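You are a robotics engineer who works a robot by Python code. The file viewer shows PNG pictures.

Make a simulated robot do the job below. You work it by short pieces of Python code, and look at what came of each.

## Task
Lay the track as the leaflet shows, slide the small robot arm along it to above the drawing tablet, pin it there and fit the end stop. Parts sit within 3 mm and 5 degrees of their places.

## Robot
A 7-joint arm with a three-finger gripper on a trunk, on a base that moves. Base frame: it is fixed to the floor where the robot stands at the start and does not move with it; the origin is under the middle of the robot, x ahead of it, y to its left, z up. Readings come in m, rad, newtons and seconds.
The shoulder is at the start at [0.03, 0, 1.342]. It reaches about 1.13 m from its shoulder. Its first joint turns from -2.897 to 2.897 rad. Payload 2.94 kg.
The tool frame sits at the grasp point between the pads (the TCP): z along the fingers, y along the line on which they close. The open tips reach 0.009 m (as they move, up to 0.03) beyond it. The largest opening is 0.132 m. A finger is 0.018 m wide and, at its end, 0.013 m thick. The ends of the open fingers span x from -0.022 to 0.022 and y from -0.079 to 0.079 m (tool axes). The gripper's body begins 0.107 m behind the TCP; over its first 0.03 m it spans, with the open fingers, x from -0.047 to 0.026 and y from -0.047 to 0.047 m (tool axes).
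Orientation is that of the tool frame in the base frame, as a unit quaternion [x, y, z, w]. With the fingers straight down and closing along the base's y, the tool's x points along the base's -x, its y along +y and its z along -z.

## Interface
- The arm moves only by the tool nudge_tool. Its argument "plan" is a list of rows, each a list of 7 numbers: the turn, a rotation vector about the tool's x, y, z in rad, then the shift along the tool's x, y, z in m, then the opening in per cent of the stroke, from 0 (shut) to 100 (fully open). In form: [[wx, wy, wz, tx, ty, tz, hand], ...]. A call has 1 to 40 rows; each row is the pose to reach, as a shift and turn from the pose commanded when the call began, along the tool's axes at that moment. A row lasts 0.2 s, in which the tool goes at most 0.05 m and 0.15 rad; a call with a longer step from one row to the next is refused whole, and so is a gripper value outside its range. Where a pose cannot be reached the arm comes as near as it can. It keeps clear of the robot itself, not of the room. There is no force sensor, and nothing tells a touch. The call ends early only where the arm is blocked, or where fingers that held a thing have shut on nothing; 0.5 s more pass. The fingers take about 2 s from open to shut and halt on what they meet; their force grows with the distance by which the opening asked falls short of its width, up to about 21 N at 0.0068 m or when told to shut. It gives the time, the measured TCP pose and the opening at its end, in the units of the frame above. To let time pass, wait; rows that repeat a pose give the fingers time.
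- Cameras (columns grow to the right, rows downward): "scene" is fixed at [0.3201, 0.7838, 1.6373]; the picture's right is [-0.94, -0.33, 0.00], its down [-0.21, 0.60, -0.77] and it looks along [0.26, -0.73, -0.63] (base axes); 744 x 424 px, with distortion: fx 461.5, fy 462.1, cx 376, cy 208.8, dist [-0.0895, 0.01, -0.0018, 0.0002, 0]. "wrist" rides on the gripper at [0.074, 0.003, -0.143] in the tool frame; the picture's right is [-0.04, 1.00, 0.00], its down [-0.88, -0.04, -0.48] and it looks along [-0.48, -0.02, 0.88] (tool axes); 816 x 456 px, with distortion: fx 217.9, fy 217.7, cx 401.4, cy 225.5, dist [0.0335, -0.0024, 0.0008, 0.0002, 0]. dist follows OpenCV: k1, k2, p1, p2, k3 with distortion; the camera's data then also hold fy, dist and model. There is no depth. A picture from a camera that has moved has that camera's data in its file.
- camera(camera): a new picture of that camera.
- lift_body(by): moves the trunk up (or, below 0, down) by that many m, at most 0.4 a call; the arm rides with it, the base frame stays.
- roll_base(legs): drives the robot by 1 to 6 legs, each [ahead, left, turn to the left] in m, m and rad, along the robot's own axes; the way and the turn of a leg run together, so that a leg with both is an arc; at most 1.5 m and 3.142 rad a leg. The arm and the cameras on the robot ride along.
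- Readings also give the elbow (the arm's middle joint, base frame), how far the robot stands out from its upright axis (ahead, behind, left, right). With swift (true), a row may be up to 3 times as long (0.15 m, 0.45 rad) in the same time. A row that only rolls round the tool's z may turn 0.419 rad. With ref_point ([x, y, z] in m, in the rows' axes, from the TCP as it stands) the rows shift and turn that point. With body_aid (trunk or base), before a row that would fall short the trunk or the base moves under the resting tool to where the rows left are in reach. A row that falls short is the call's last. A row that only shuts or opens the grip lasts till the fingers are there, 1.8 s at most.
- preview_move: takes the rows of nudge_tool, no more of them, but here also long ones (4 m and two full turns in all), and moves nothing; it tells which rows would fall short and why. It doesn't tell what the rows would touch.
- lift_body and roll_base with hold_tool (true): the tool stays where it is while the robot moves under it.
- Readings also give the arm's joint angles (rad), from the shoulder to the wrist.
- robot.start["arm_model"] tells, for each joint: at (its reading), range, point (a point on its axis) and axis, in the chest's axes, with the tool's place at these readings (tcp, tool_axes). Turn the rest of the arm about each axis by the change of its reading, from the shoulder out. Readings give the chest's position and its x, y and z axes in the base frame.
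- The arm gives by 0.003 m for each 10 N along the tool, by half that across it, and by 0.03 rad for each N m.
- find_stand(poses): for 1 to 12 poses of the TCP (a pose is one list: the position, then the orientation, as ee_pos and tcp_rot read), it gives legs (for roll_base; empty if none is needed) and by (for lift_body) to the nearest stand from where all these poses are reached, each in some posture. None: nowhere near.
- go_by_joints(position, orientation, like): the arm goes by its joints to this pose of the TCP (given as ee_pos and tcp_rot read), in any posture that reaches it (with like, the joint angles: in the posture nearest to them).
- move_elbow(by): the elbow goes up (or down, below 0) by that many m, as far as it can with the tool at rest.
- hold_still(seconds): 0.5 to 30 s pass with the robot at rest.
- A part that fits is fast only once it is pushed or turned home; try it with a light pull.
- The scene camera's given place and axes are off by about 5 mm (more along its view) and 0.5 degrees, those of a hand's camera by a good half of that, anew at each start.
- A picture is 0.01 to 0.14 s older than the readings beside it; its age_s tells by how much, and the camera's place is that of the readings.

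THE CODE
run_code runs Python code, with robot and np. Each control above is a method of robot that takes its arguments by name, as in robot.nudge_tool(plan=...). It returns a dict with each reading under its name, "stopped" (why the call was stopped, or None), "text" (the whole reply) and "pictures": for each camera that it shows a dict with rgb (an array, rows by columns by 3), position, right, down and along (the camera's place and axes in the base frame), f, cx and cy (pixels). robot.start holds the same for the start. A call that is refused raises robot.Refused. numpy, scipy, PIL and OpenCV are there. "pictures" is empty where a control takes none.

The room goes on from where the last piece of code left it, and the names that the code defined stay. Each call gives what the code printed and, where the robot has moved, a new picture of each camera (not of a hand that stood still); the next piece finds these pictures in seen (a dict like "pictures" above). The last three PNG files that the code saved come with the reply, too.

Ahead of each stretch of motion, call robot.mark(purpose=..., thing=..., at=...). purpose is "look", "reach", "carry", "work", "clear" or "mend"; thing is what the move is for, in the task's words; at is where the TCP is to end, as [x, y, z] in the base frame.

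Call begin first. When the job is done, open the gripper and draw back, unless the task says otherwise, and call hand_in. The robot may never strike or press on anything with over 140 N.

Request:
begin()

```text
The code runs in /workdir/runs/start0.
time_s: 0.0
ee_pos: [0.1894, -0.4842, 1.1486]
tcp_rot: [0.001, 1.0, 0.001, 0.0]
width: 0.1321
joint angles: [1.255, 0.136, 0.569, 1.731, 0.0, 0.703, -1.255]
elbow: [0.0959, -0.1958, 1.707]
trunk travel left (down, up): [-0.405, 0.135]
robot x, y, heading: [-0.0002, -0.0044, 0.001]
stands out: [0.27, 0.27, 0.27, 0.573]
chest position: [0.0028, -0.003, 1.3393]
chest axes: [[1.0, 0.0, -0.0017], [0.0, 1.0, 0.0026], [0.0017, -0.0026, 1.0]]
at 0 s; pictures: scene, wrist
```

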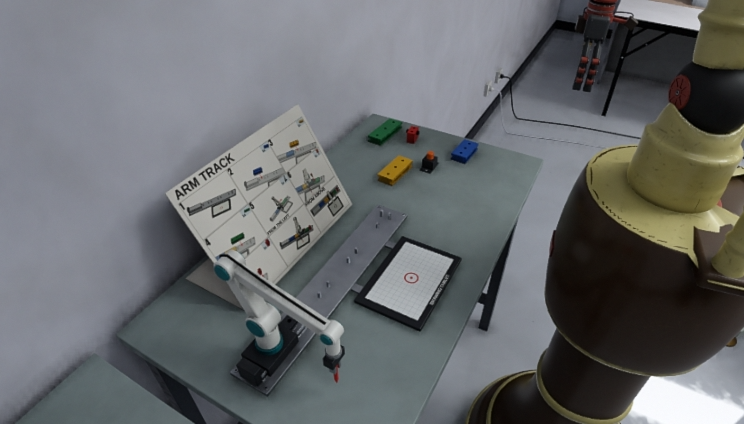

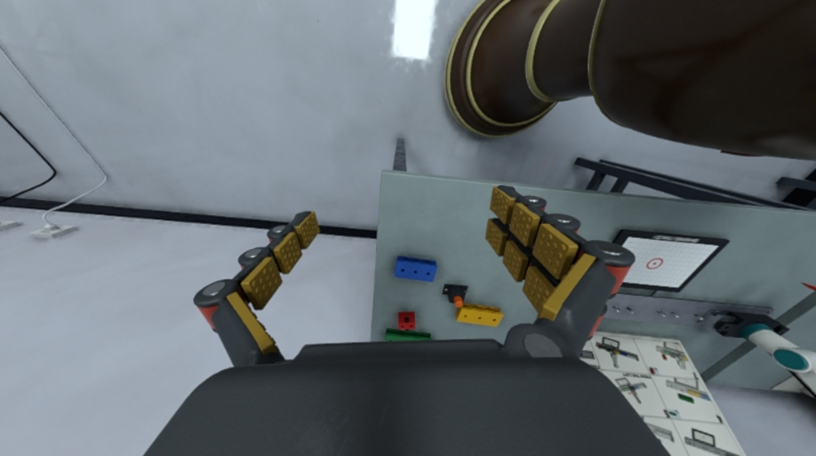

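```python
import cv2, os
from PIL import Image
print(robot.start.keys())
print(robot.start['text'])
print(robot.start['arm_model'])
P=robot.start['pictures']
for k,v in P.items():
    print(k,{a:(b if a!='rgb' else b.shape) for a,b in v.items()})
def crop(img,x0,y0,x1,y1,s,name):
    im=Image.fromarray(img[y0:y1,x0:x1]).resize((int((x1-x0)*s),int((y1-y0)*s)),Image.BICUBIC); im.save(name)
crop(P['scene']['rgb'],160,95,370,320,5,'a.png')
crop(P['scene']['rgb'],350,105,500,200,8,'b.png')
crop(P['scene']['rgb'],200,190,480,410,5,'c.png')
```

```text
dict_keys(['stopped', 'text', 'time_s', 'ee_pos', 'tcp_rot', 'width', 'joint angles', 'elbow', 'trunk travel left (down, up)', 'robot x, y, heading', 'stands out', 'chest position', 'chest axes', 'pictures', 'arm_model'])
time_s: 0.0
ee_pos: [0.1894, -0.4842, 1.1486]
tcp_rot: [0.001, 1.0, 0.001, 0.0]
width: 0.1321
joint angles: [1.255, 0.136, 0.569, 1.731, 0.0, 0.703, -1.255]
elbow: [0.0959, -0.1958, 1.707]
trunk travel left (down, up): [-0.405, 0.135]
robot x, y, heading: [-0.0002, -0.0044, 0.001]
stands out: [0.27, 0.27, 0.27, 0.573]
chest position: [0.0028, -0.003, 1.3393]
chest axes: [[1.0, 0.0, -0.0017], [0.0, 1.0, 0.0026], [0.0017, -0.0026, 1.0]]
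{'at': [1.25542, 0.13596, 0.56933, 1.73137, 0.00017, 0.70319, -1.25542], 'range': [[-2.86234, 2.86234], [-1.46608, 2.05949], [-0.45379, 1.65806], [0.03491, 2.56563], [-2.86234, 2.86234], [-2.00713, 2.00713], [-3.00197, 3.00197]], 'point': [[0.028, 0.003, -0.1769], [0.0277, 0.0035, 0.0011], [0.0368, -0.0247, 0.2227], [0.0913, -0.1922, 0.3666], [0.1278, -0.3039, 0.2933], [0.1846, -0.4774, 0.08], [0.1848, -0.4777, 0.01]], 'axis': [[0.0017, -0.0026, -1.0], [0.9507, 0.3102, 0.0008], [0.9507, 0.3102, 0.0008], [0.9507, 0.3102, 0.0008], [0.2023, -0.618, -0.7597], [0.9507, 0.3101, 0.0009], [0.0023, -0.0042, -1.0]], 'slides': [False, False, False, False, False, False, False], 'tcp': [0.1852, -0.4785, -0.188], 'tool_axes': [[-1.0, 0.0, -0.0023], [0.0, 1.0, -0.0042], [0.0023, -0.0042, -1.0]]}
scene {'position': array([0.3201, 0.7838, 1.6373]), 'right': array([-0.9441, -0.3297,  0.    ]), 'down': array([-0.2086,  0.5973, -0.7744]), 'along': array([ 0.2553, -0.7311, -0.6327]), 'f': 461.5, 'cx': 376.0, 'cy': 208.8, 'fy': 462.1, 'dist': array([-0.0895,  0.01  , -0.0018,  0.0002,  0.    ]), 'model': 'radial', 'age_s': 0.068, 'rgb': (424, 744, 3)}
wrist {'position': array([ 0.1161, -0.482 ,  1.2907]), 'right': array([0.0433, 0.9991, 0.0017]), 'down': array([ 0.8789, -0.039 ,  0.4753]), 'along': array([ 0.4749, -0.0191, -0.8798]), 'f': 217.9, 'cx': 401.4, 'cy': 225.5, 'fy': 217.7, 'dist': array([ 0.0335, -0.0024,  0.0008,  0.0002,  0.    ]), 'model': 'radial', 'age_s': 0.024, 'rgb': (456, 816, 3)}
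at 0 s; pictures: a.png, b.png, c.png
```

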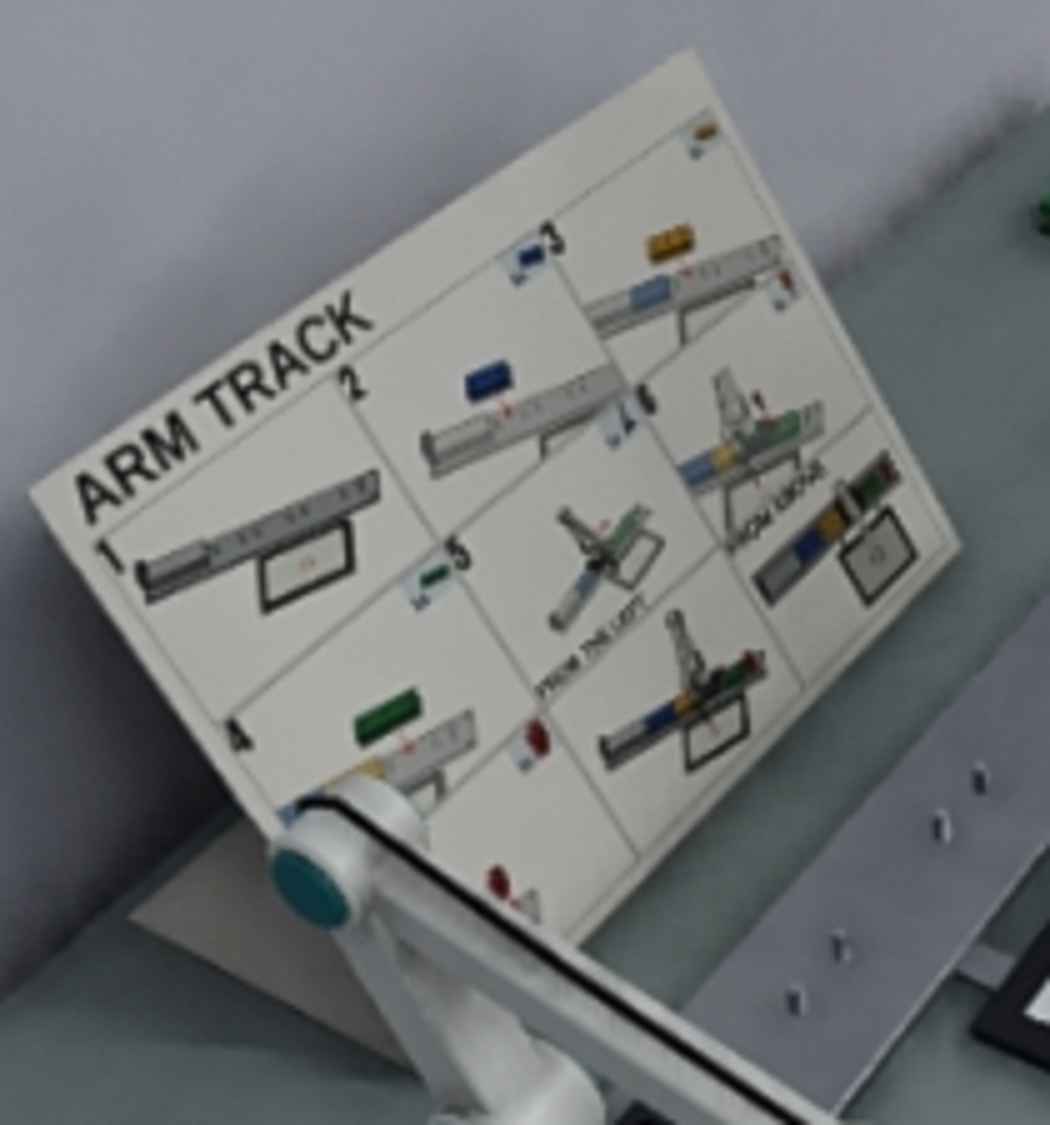

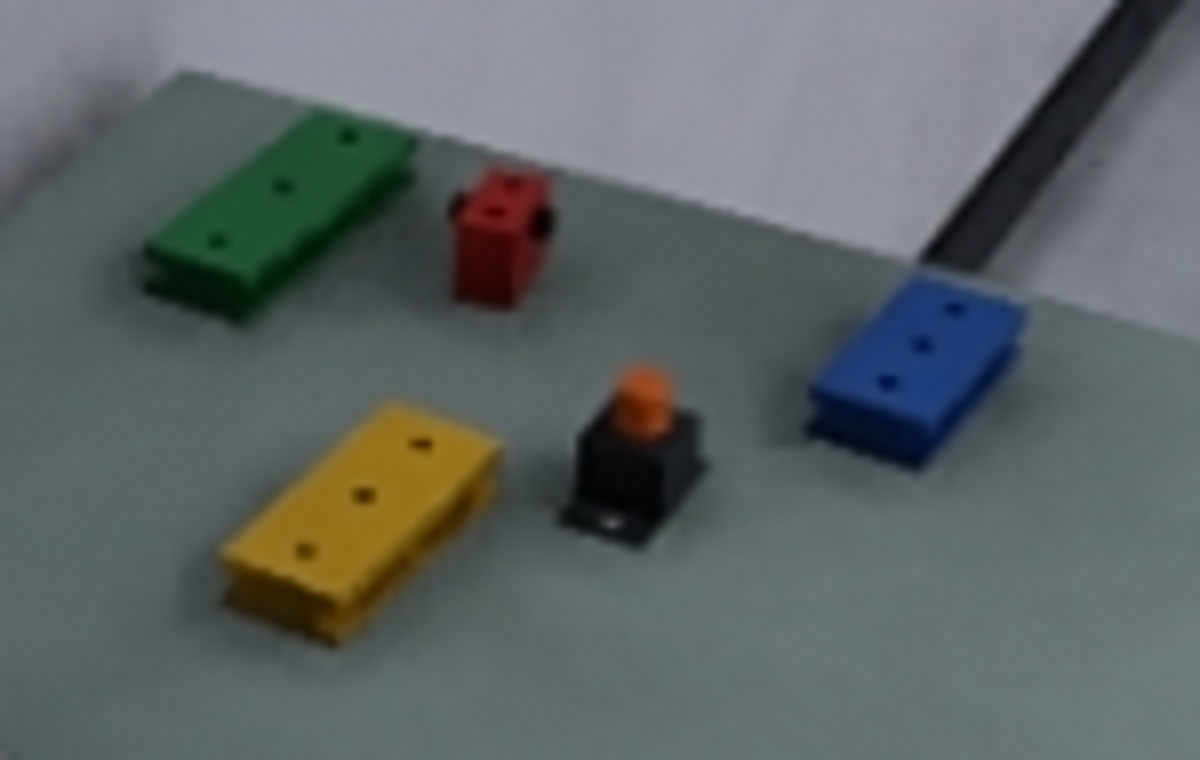

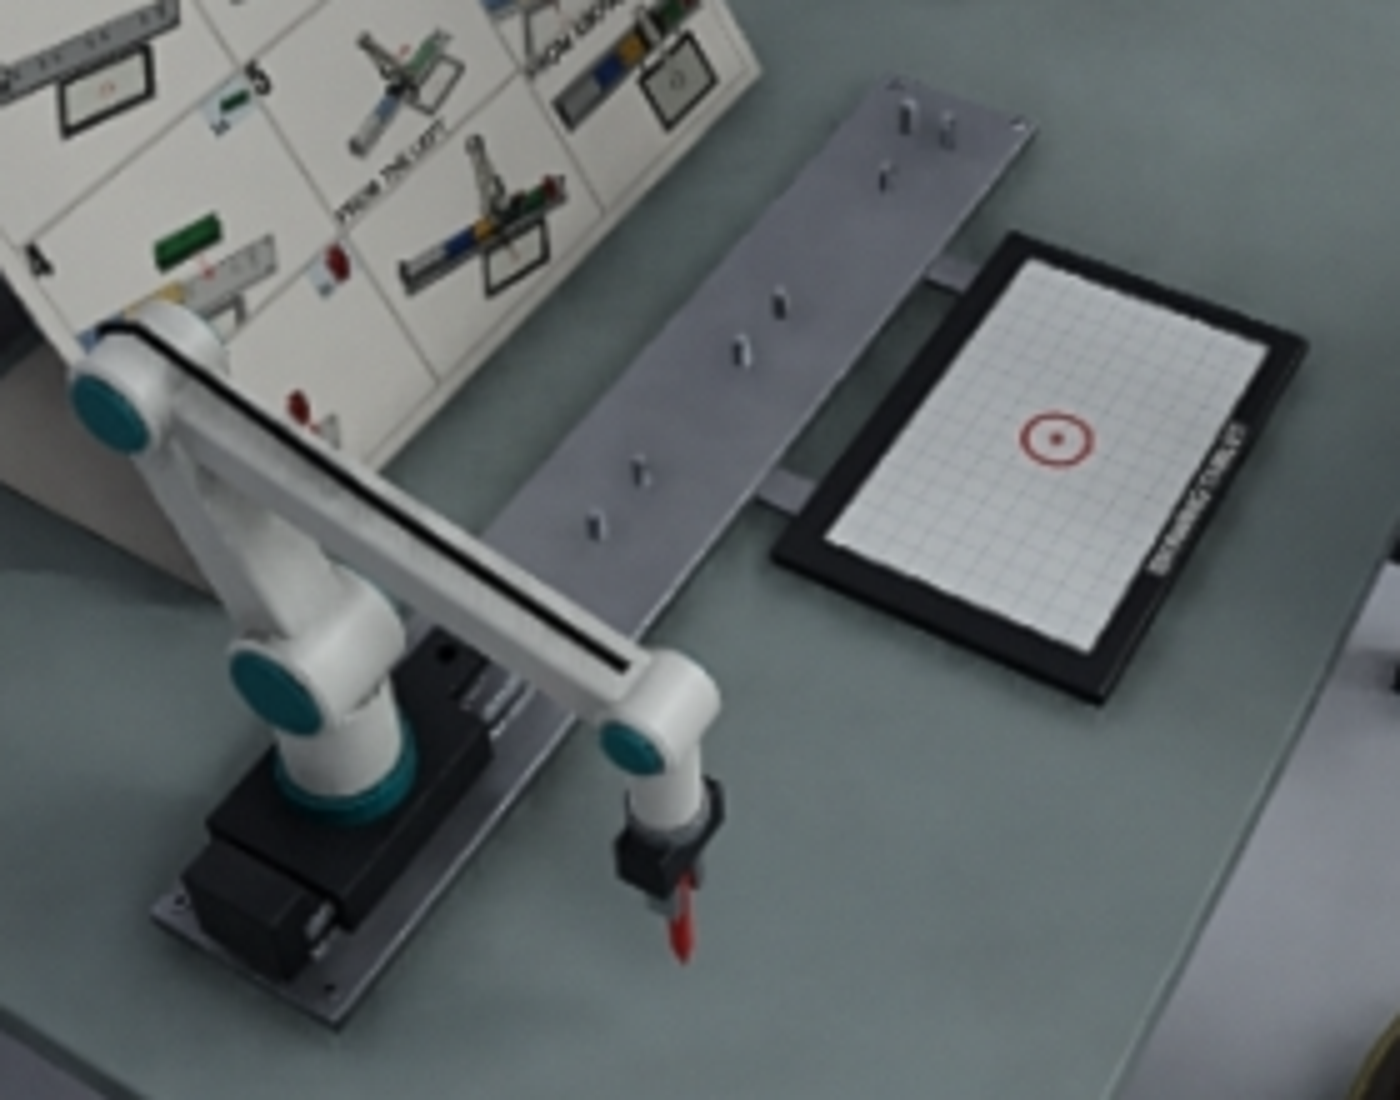

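```python
from scipy.spatial.transform import Rotation as Rot
from scipy.optimize import least_squares
def Kof(c): return np.array([[c['f'],0,c['cx']],[0,c['fy'],c['cy']],[0,0,1.]])
def Rof(c):
    M=np.array([c['right'],c['down'],c['along']]); u,s,vt=np.linalg.svd(M); return u@vt
def ray(c,uv):
    p=cv2.undistortPointsIter(np.array([[uv]],float),Kof(c),np.array(c['dist']),None,None,(3,100,1e-10))[0,0] if hasattr(cv2,'undistortPointsIter') else cv2.undistortPoints(np.array([[uv]],float),Kof(c),np.array(c['dist']))[0,0]
    d=Rof(c).T@np.array([p[0],p[1],1]); return d/np.linalg.norm(d)
def proj(c,X):
    X=np.atleast_2d(np.array(X,float)); Y=(X-c['position'])@Rof(c).T
    return cv2.projectPoints(Y,np.zeros(3),np.zeros(3),Kof(c),np.array(c['dist']))[0][:,0]
def onz(c,uv,z):
    d=ray(c,uv); return c['position']+d*(z-c['position'][2])/d[2]
def tri(obs):
    A=np.zeros((3,3));b=np.zeros(3)
    for c,uv in obs:
        d=ray(c,uv);M=np.eye(3)-np.outer(d,d);A+=M;b+=M@c['position']
    X=np.linalg.solve(A,b)
    return X,[np.round(proj(c,X)[0]-uv,1) for c,uv in obs]
def snap(cam,n=6):
    ims=[]
    for i in range(n):
        r=robot.camera(camera=cam); c=r['pictures'][cam]; ims.append(c['rgb'].astype(float))
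    c=dict(c); c['rgb']=np.clip(np.mean(ims,0)+.5,0,255).astype(np.uint8); c['fl']=np.mean(ims,0); c['r']={k:v for k,v in r.items() if k!='pictures'}
    return c
from PIL import ImageDraw
def zoom(c,x0,y0,x1,y1,s,name,pts=None,gam=1.0,lines=None,grid=10):
    img=c['fl'] if 'fl' in c else c['rgb'].astype(float)
    sub=img[y0:y1,x0:x1]
    sub=255*(sub/255)**gam
    big=cv2.resize(sub.astype(np.float32),None,fx=s,fy=s,interpolation=cv2.INTER_CUBIC)
    im=Image.fromarray(np.clip(big,0,255).astype(np.uint8)); d=ImageDraw.Draw(im)
    f=lambda p:((p[0]-x0+.5)*s,(p[1]-y0+.5)*s)
    for x in range((x0//grid+1)*grid,x1,grid):
        X=f((x,0))[0]; d.line([(X,0),(X,7)],fill=(255,255,0)); d.text((X-8,8),str(x),fill=(255,255,0))
    for y in range((y0//grid+1)*grid,y1,grid):
        Y=f((0,y))[1]; d.line([(0,Y),(7,Y)],fill=(255,255,0)); d.text((9,Y-5),str(y),fill=(255,255,0))
    if pts is not None:
        for p in pts:
            X,Y=f(p); d.line([(X-4,Y),(X+4,Y)],fill=(255,0,255)); d.line([(X,Y-4),(X,Y+4)],fill=(255,0,255))
    if lines is not None:
        for L in lines: d.line([f(p) for p in L],fill=(0,255,255))
    im.save(name)
S0=snap('scene',10); W0=snap('wrist',10)
print(S0['r'])
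zoom(W0,370,240,520,350,8,'a.png')
zoom(W0,570,215,816,456,5,'b.png')
zoom(S0,360,110,490,190,10,'c.png')
```

```text
{'stopped': None, 'text': 'taken', 'taken': ''}
at 0 s; pictures: a.png, b.png, c.png
```

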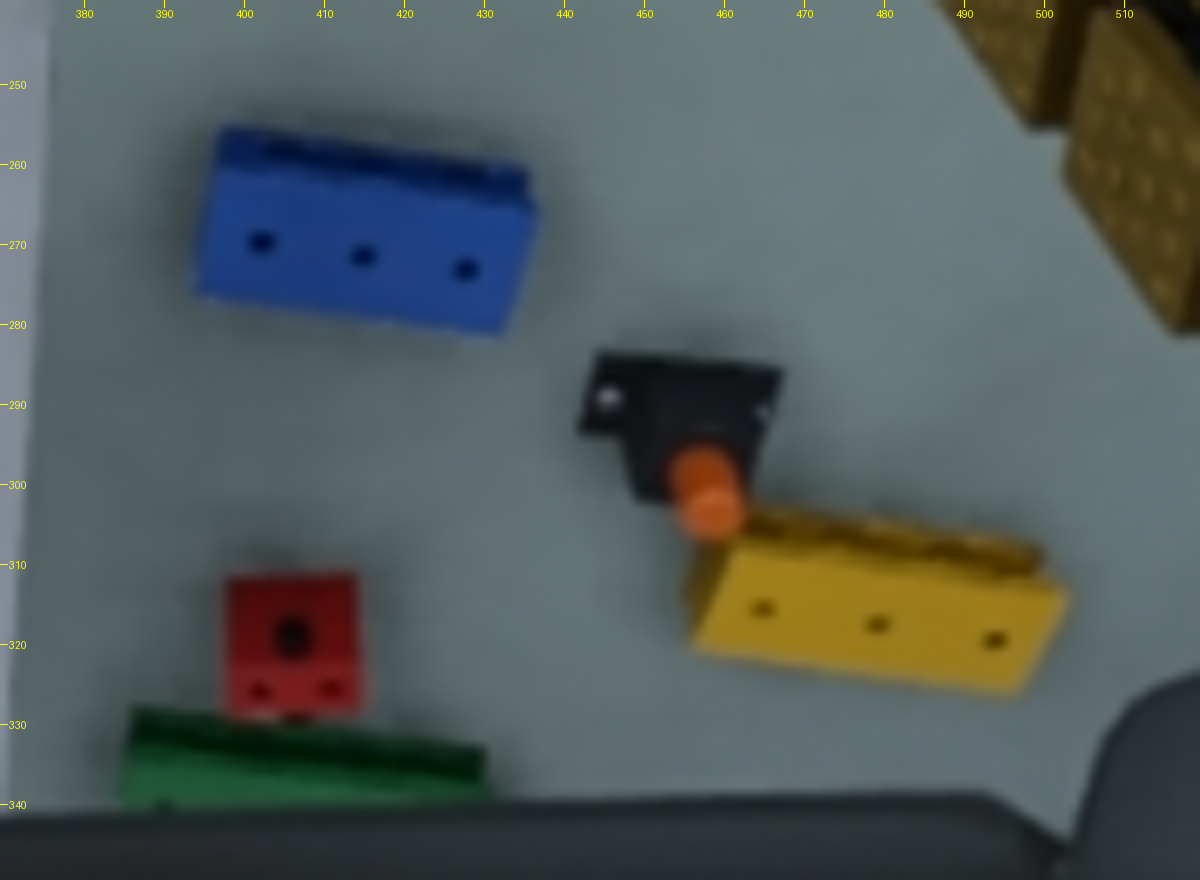

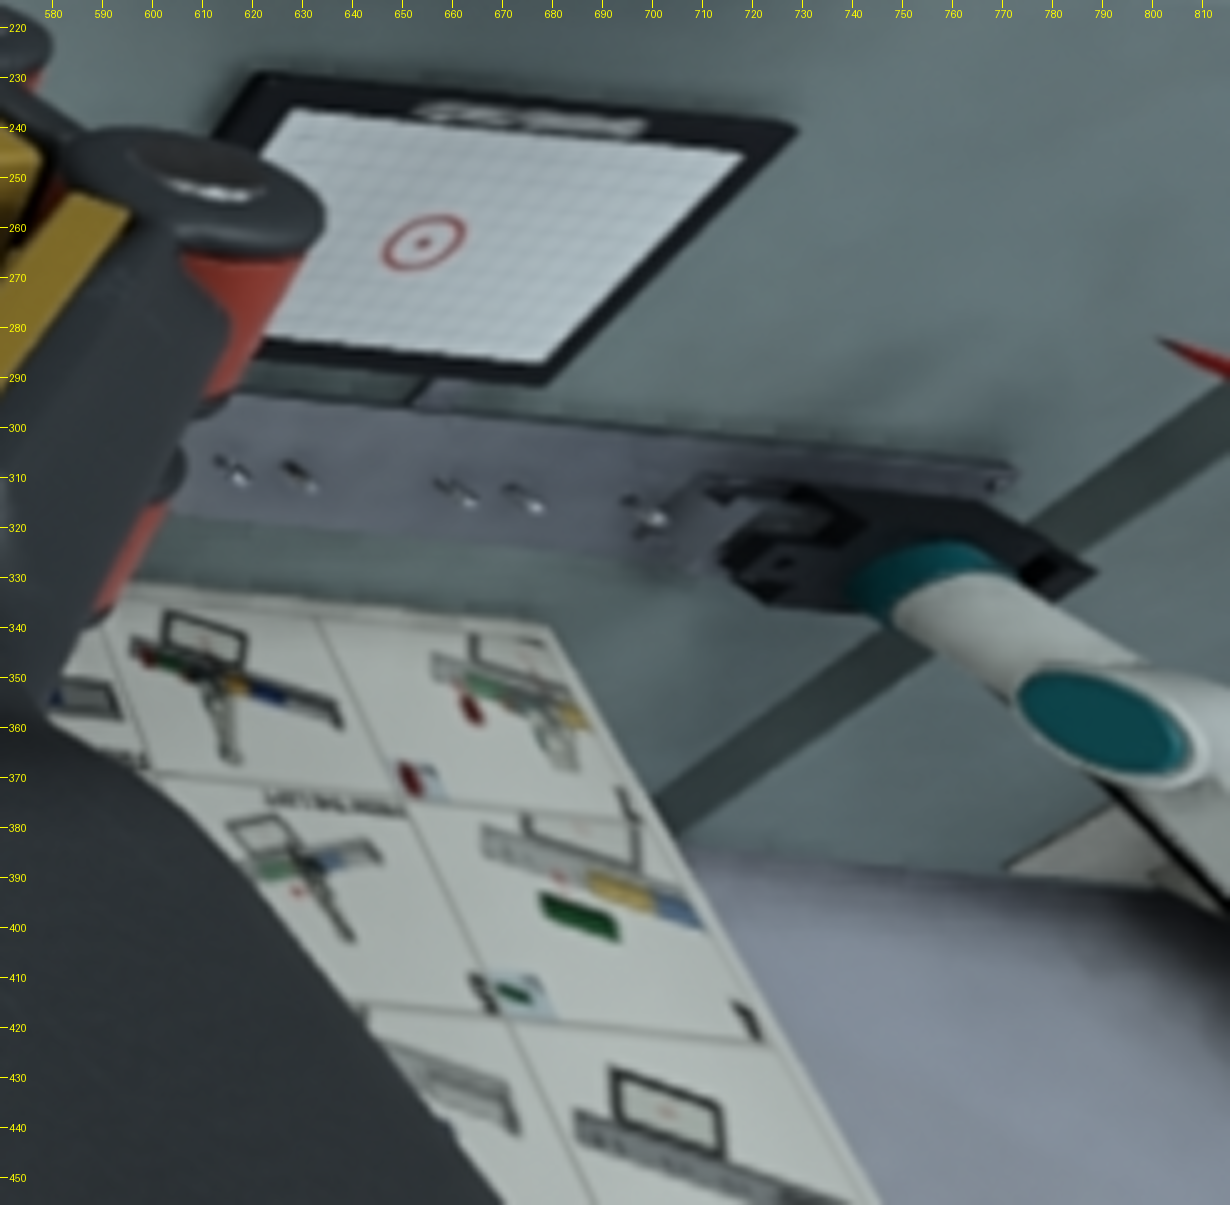

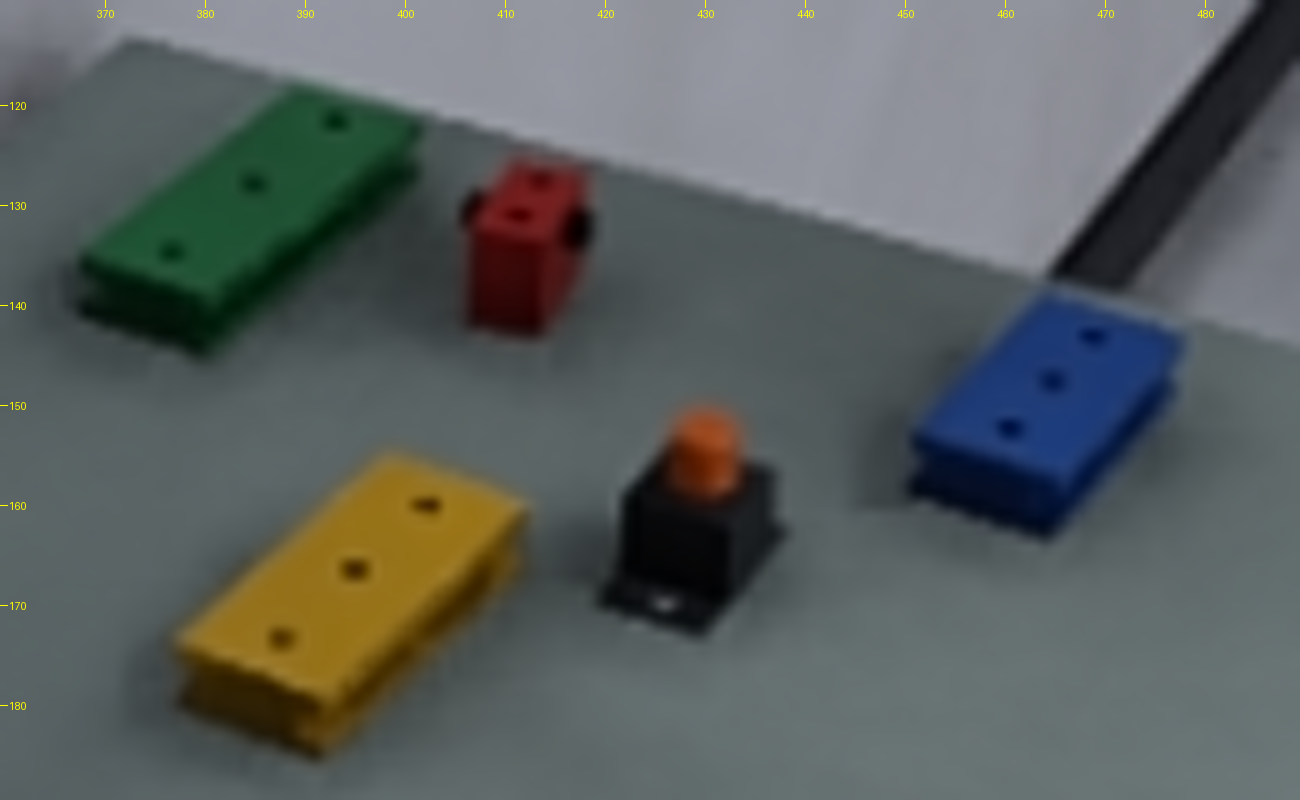

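```python
pairs={'b1':((468.8,143.0),(402.1,269.7)),'b2':((464.7,147.6),(414.9,271.4)),'b3':((460.4,152.3),(427.7,273.1)),
'y1':((402.1,159.9),(464.8,315.6)),'y2':((395.0,166.4),(479.2,317.5)),'y3':((387.6,173.3),(493.8,319.5)),
'r1':((413.6,127.3),(402.0,325.9)),'r2':((411.4,131.0),(410.8,325.4)),'g1':((393,121.5),(390,340.5)),
'pin':((430.1,152.5),(458.7,303.7)),'tab':((411,277.3),(654,263.2))}
for k,(a,b) in pairs.items():
    X,e=tri([(S0,a),(W0,b)]); print(k,X.round(4),e)
zoom(S0,300,195,430,310,10,'a.png')
zoom(S0,215,290,355,400,9,'b.png',gam=0.6)
src=np.float32([[165.5,192],[298,104.5],[352,204],[240,318]])
H=cv2.getPerspectiveTransform(src,np.float32([[0,0],[1400,0],[1400,1000],[0,1000]]))
Image.fromarray(cv2.warpPerspective(S0['rgb'],H,(1400,1000),flags=cv2.INTER_CUBIC)).save('c.png')
```

```text
b1 [ 0.4568 -0.4944  0.8819] [array([-0., -0.]), array([ 0., -0.])]
b2 [ 0.464  -0.4639  0.8812] [array([-0., -0.]), array([ 0., -0.])]
b3 [ 0.4713 -0.4331  0.8806] [array([0., 0.]), array([-0. ,  0.1])]
y1 [ 0.6261 -0.3306  0.881 ] [array([0.3, 0.5]), array([-0.1,  0.6])]
y2 [ 0.6356 -0.2907  0.8808] [array([0.3, 0.6]), array([-0.1,  0.7])]
y3 [ 0.6449 -0.25    0.8809] [array([0.4, 0.6]), array([-0.1,  0.8])]
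r1 [ 0.6397 -0.5029  0.8972] [array([0.2, 0.4]), array([-0.2,  0.6])]
r2 [ 0.6403 -0.479   0.8962] [array([0.2, 0.5]), array([-0.2,  0.7])]
g1 [ 0.7216 -0.5418  0.883 ] [array([0.2, 0.6]), array([-0.2,  0.8])]
pin [ 0.5499 -0.3589  0.9068] [array([0.2, 0.3]), array([-0.1,  0.4])]
tab [0.4748 0.0972 0.866 ] [array([0.9, 0.8]), array([-0.3,  1.1])]
at 0 s; pictures: a.png, b.png, c.png
```

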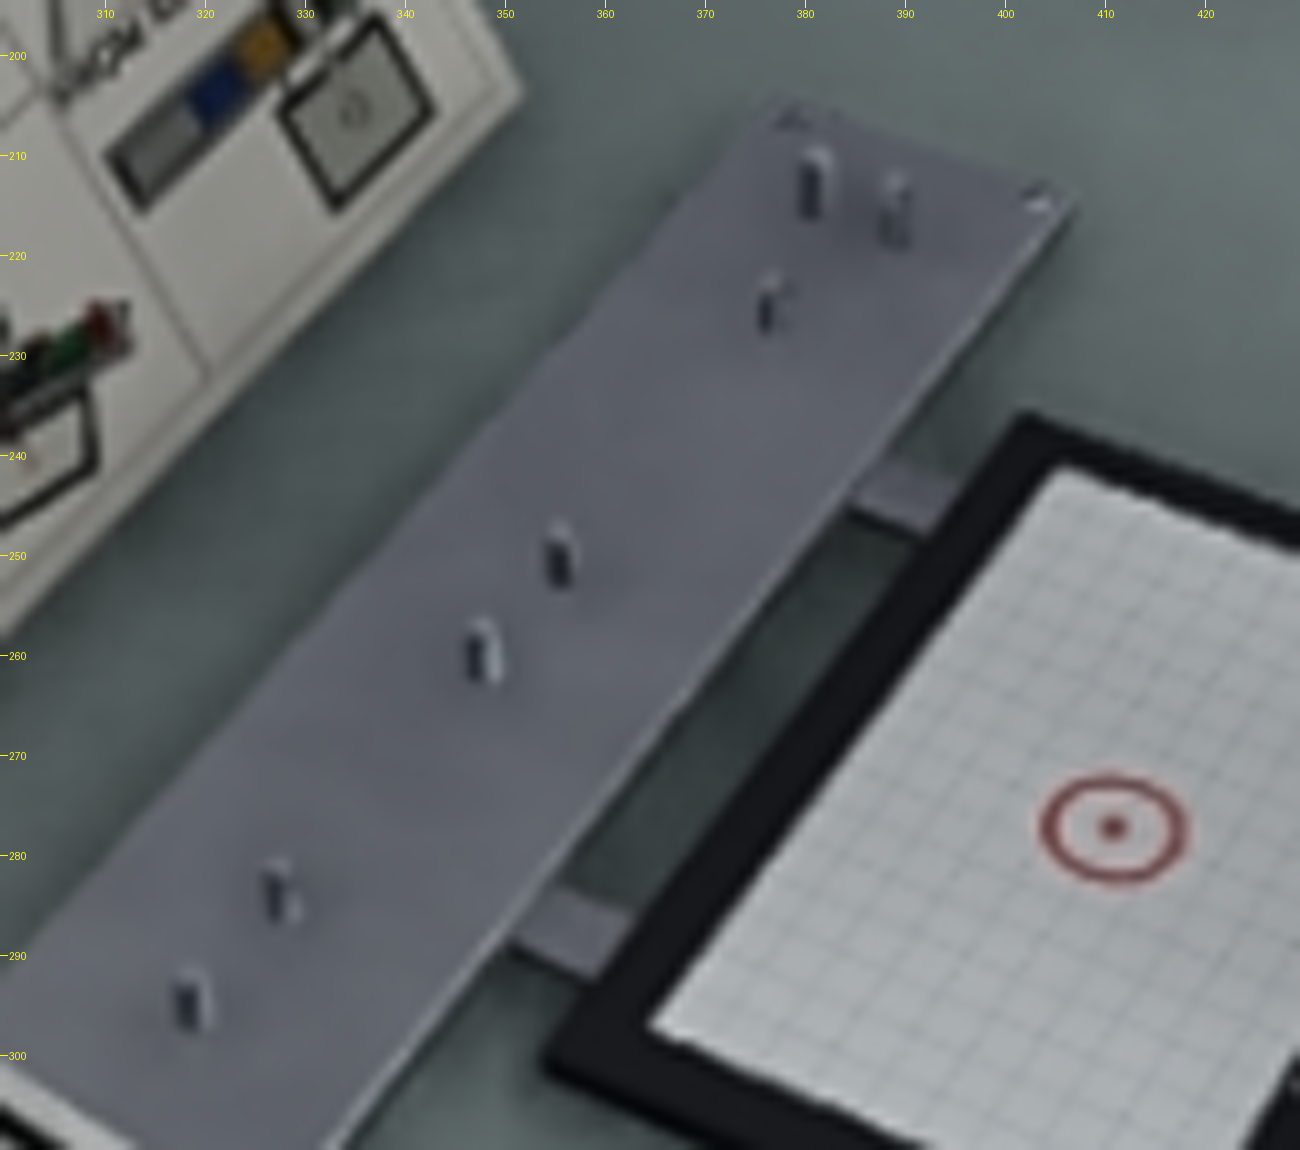

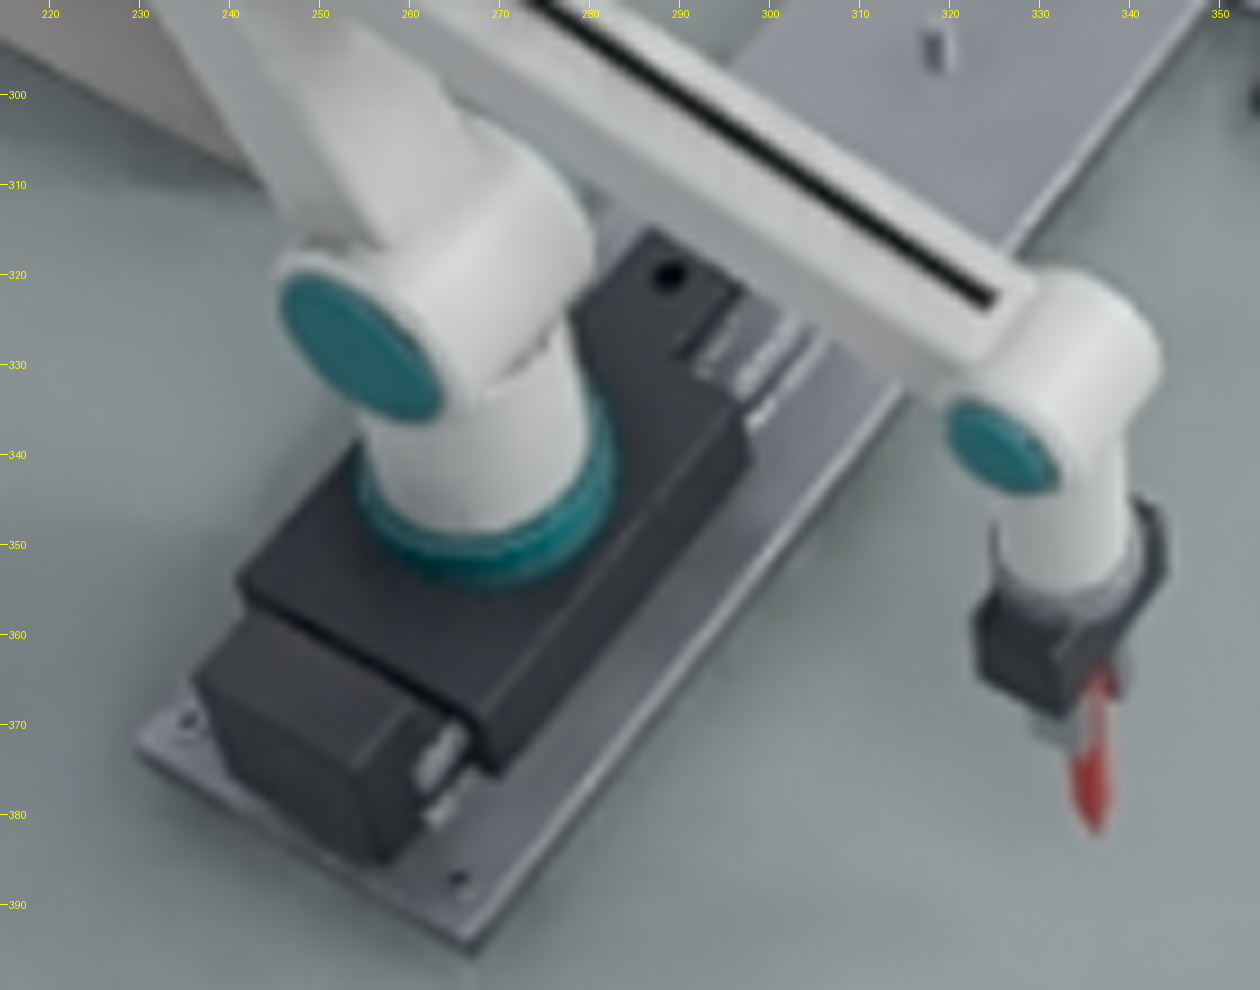

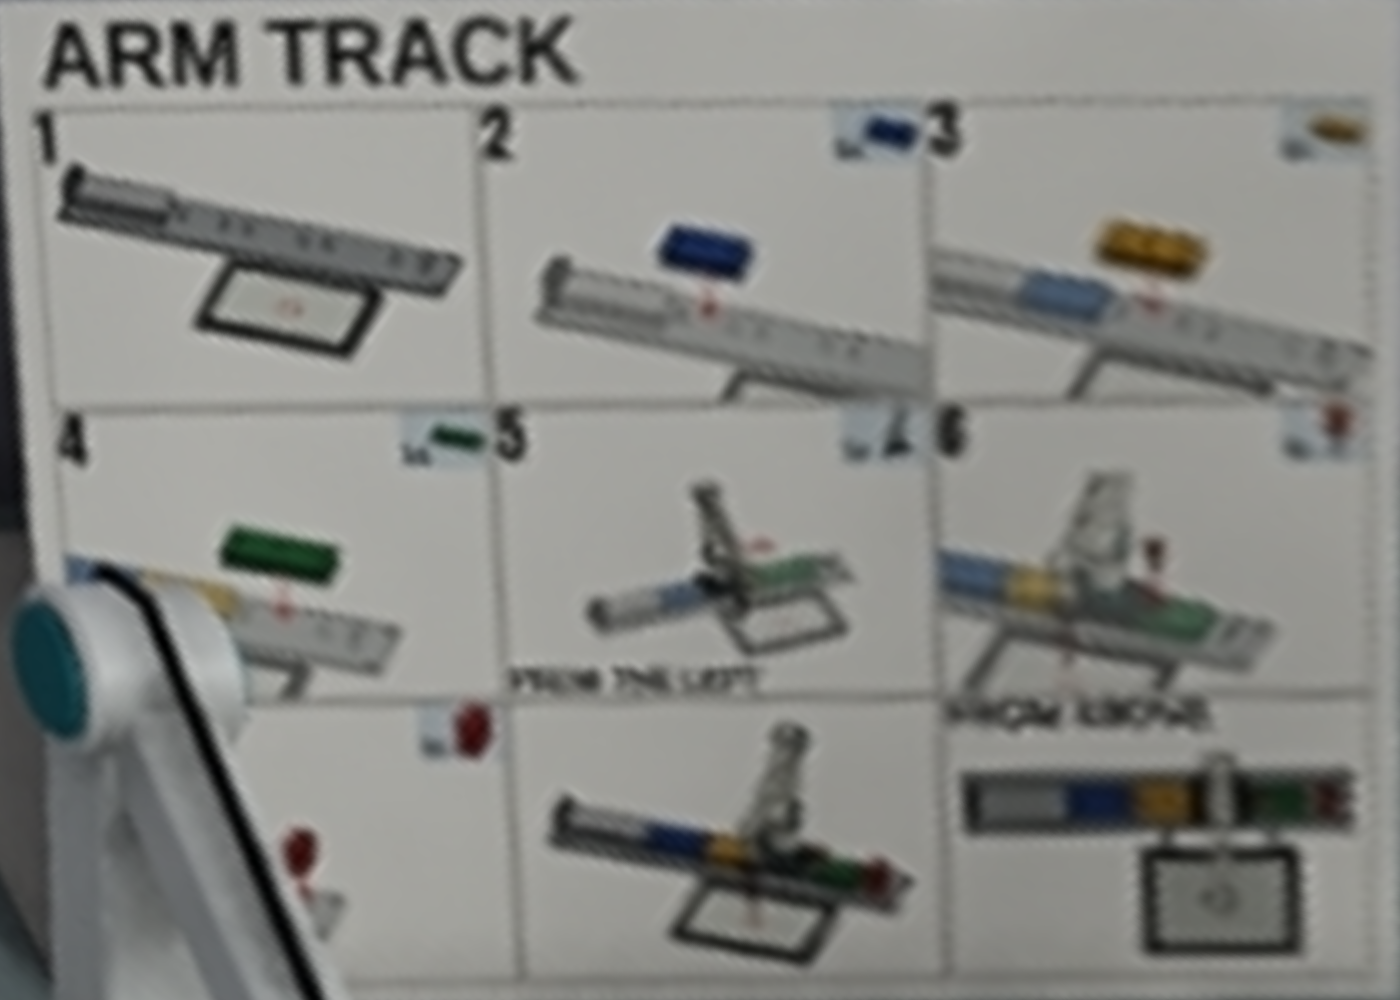

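```python
np.set_printoptions(precision=4,suppress=True,linewidth=150)
pairs={'p2top':((318.6,292.0),(676.7,315.7)),'p3top':((327.4,281.0),(663.4,314.8)),'p4top':((347.8,257.2),(631.5,311.5)),'p5top':((355.5,247.6),(617.3,310.2)),
'lughole':((288.8,320.1),(726,327)),'pentip':((336.2,382),(800.8,282.5)),'platecorner':((267,393.5),(773,308.5)),'tabc':((364.3,297),(678,287)),
'lugc1':((287,315.2),(723,335.5)),'lugc2':((297,321),(713.5,326))}
for k,(a,b) in pairs.items():
    X,e=tri([(S0,a),(W0,b)]); print(k,X.round(4),e)
for k,uv in {'p2':(318.8,296.5),'p3':(327.6,285.6),'p4':(348,261.6),'p5':(355.6,252.2),'p6':(376.6,226.6),'s1':(381,215.2),'s2':(389,218),'c1':(377.5,203.5),'c2':(407.5,214),'c3':(229.5,371.5)}.items():
    print(k,onz(S0,uv,0.866))
for nm,L in {'blue':[(464,138.5),(478,143),(465.5,157.8),(450.5,153.2)],'yel':[(398.5,154.6),(412.5,159.8),(391.8,179.5),(376.8,173.8)],'green':[(389,117.7),(402,121.5),(380.3,139.3),(367.3,135.3),(393,121.5),(384.9,127.8),(376.6,134.5)]}.items():
    Q=np.array([onz(S0,u,0.881) for u in L]); print(nm,Q, np.linalg.norm(np.diff(Q,axis=0),axis=1))
print('leaflet bottom',onz(S0,(352,204),0.861),onz(W0,(680,339.5),0.861))
def ortho(c,x0,x1,y0,y1,z,res,name=None,pts=None,gam=1.,step=0.05,lines=None):
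    # picture: up=+x, left=+y
    xs=np.arange(x1,x0,-res); ys=np.arange(y1,y0,-res)
    Y,X=np.meshgrid(ys,xs); Pp=np.stack([X,Y,np.full_like(X,z)],-1).reshape(-1,3)
    uv=proj(c,Pp).reshape(X.shape+(2,)).astype(np.float32)
    img=cv2.remap(c['rgb'],uv[...,0],uv[...,1],cv2.INTER_CUBIC)
    img=(255*(img/255.)**gam).astype(np.uint8)
    if name:
        im=Image.fromarray(img); d=ImageDraw.Draw(im)
        f=lambda p:((y1-p[1])/res,(x1-p[0])/res)
        for x in np.arange(np.ceil(x0/step)*step,x1,step):
            v=(x1-x)/res; d.line([(0,v),(8,v)],fill=(255,255,0)); d.text((10,v-5),'%.3f'%x,fill=(255,255,0))
        for y in np.arange(np.ceil(y0/step)*step,y1,step):
            u=(y1-y)/res; d.line([(u,0),(u,8)],fill=(255,255,0)); d.text((u-12,10),'%.3f'%y,fill=(255,255,0))
        if pts is not None:
            for p in pts:
                u,v=f(p); d.line([(u-5,v),(u+5,v)],fill=(255,0,255)); d.line([(u,v-5),(u,v+5)],fill=(255,0,255))
        if lines is not None:
            for L in lines: d.line([f(p) for p in L],fill=(0,255,255))
        im.save(name)
    return img
ortho(S0,0.25,0.95,-0.65,0.55,0.866,0.001,'a.png');
```

```text
p2top [0.6436 0.2171 0.8797] [array([1.6, 1.9]), array([-0.2,  2. ])]
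p3top [0.6388 0.1824 0.8802] [array([1.5, 1.7]), array([-0.2,  1.9])]
p4top [0.6248 0.0993 0.8798] [array([1.2, 1.4]), array([-0.2,  1.6])]
p5top [0.62   0.0633 0.8791] [array([1.1, 1.3]), array([-0.2,  1.6])]
lughole [0.6601 0.3176 0.9004] [array([1.7, 1.9]), array([-0.2,  2. ])]
pentip [0.524  0.4023 0.8878] [array([2.2, 1.9]), array([-0.9,  2.1])]
platecorner [0.6373 0.4553 0.8652] [array([2.4, 2.5]), array([-0.5,  2.3])]
tabc [0.5522 0.1867 0.8674] [array([1.3, 1.3]), array([-0.3,  1.5])]
lugc1 [0.6722 0.309  0.908 ] [array([-0.5, -0.6]), array([ 0. , -0.6])]
lugc2 [0.6579 0.3016 0.8893] [array([-1.2, -1.4]), array([ 0.2, -1.5])]
p2 [0.6493 0.2146 0.866 ]
p3 [0.6439 0.1798 0.866 ]
p4 [0.6289 0.0967 0.866 ]
p5 [0.6234 0.0619 0.866 ]
p6 [ 0.6065 -0.041   0.866 ]
s1 [ 0.6104 -0.087   0.866 ]
s2 [ 0.5873 -0.0832  0.866 ]
c1 [ 0.6349 -0.13    0.866 ]
c2 [ 0.5468 -0.1143  0.866 ]
c3 [0.7317 0.438  0.866 ]
blue [[ 0.4764 -0.5181  0.881 ]
 [ 0.4293 -0.5057  0.881 ]
 [ 0.4509 -0.4073  0.881 ]
 [ 0.499  -0.4174  0.881 ]] [0.0487 0.1007 0.0492]
yel [[ 0.6464 -0.3571  0.881 ]
 [ 0.5986 -0.3436  0.881 ]
 [ 0.6262 -0.2274  0.881 ]
 [ 0.6751 -0.2398  0.881 ]] [0.0497 0.1194 0.0505]
green [[ 0.7456 -0.5698  0.881 ]
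 [ 0.6959 -0.5588  0.881 ]
 [ 0.7274 -0.4239  0.881 ]
 [ 0.775  -0.4338  0.881 ]
 [ 0.7246 -0.5487  0.881 ]
 [ 0.7368 -0.4988  0.881 ]
 [ 0.7484 -0.4485  0.881 ]] [0.051  0.1385 0.0487 0.1255 0.0514 0.0516]
leaflet bottom [ 0.7011 -0.1112  0.861 ] [0.7616 0.3052 0.861 ]
at 0 s; pictures: a.png
```

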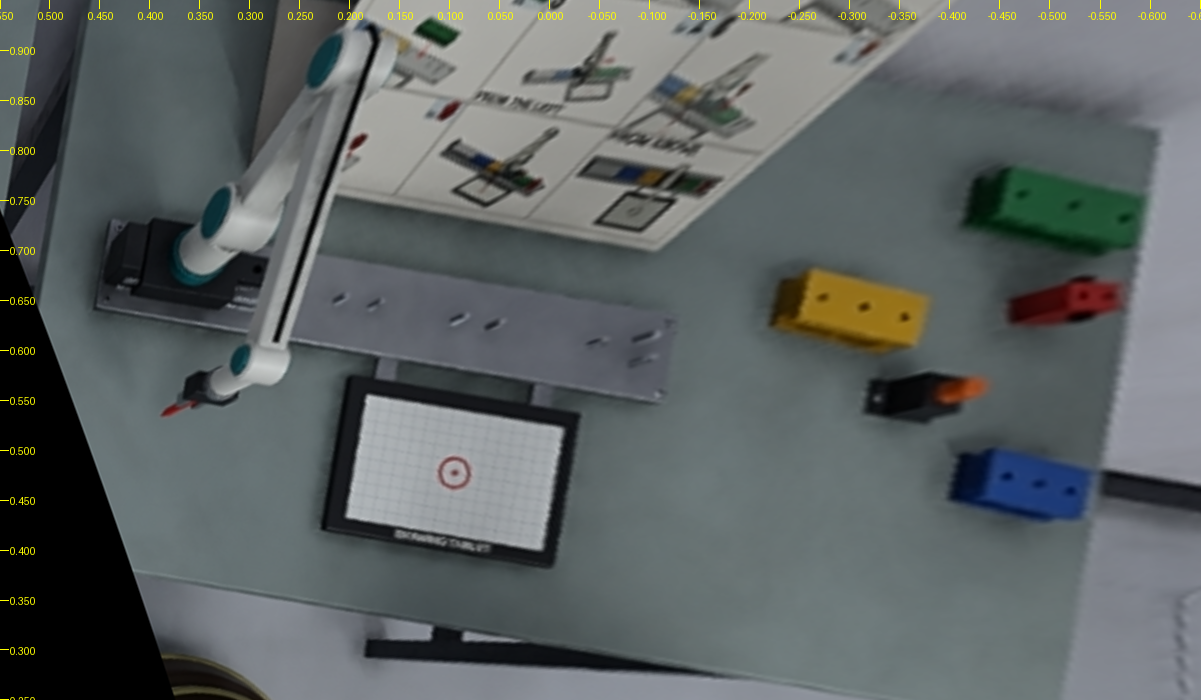

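```python
print(robot.start['ee_pos'],robot.start['tcp_rot'])
def Rdown(ang,tilt=0.):
    # ang: angle (deg) of 'u' from +y toward +x ; tool x = -u ; tilt: fingers lean toward +u
    a=np.radians(ang);t=np.radians(tilt);u=np.array([np.sin(a),np.cos(a),0]);Z=np.array([0,0,1.])
    z=np.sin(t)*u-np.cos(t)*Z; x=-np.cos(t)*u-np.sin(t)*Z
    return Rot.from_matrix(np.column_stack([x,np.cross(z,x),z]))
def pose(p,R): return list(map(float,p))+list(map(float,R.as_quat()))
poses=[pose([.464,-.464,.895],Rdown(13)),pose([.654,.246,.90],Rdown(9.5)),pose([.636,-.291,.895],Rdown(13)),pose([.737,-.499,.895],Rdown(13)),pose([.737,-.499,1.0],Rdown(13)),pose([.671,.378,.93],Rdown(9.5,35)),pose([.64,-.49,.90],Rdown(91)),pose([.6,-.085,.90],Rdown(9.5))]
print(robot.find_stand(poses=poses))
zoom(S0,550,0,650,100,10,'a.png',gam=0.7)
ortho(W0,-0.6,1.2,-1.0,0.9,0.0,0.002,'b.png',step=0.1)
zoom(W0,180,170,650,400,3,'c.png',grid=20)
print(onz(W0,(382,171),0.861),onz(W0,(600,191),0.861),onz(W0,(800,209),0.861),onz(S0,(543,159),0.861),onz(S0,(417,420),0.861))
```

```text
[0.1894, -0.4842, 1.1486] [0.001, 1.0, 0.001, 0.0]
{'stopped': None, 'text': 'legs: [[0.15, -0.15, 0.0]]\nby: 0.0', 'legs': [[0.15, -0.15, 0.0]], 'by': 0.0, 'pictures': {}}
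[ 0.2243 -0.5242  0.861 ] [ 0.2863 -0.0873  0.861 ] [0.3447 0.3099 0.861 ] [ 0.2241 -0.5141  0.861 ] [0.3764 0.4078 0.861 ]
at 0 s; pictures: scene, wrist, a.png, b.png, c.png
```

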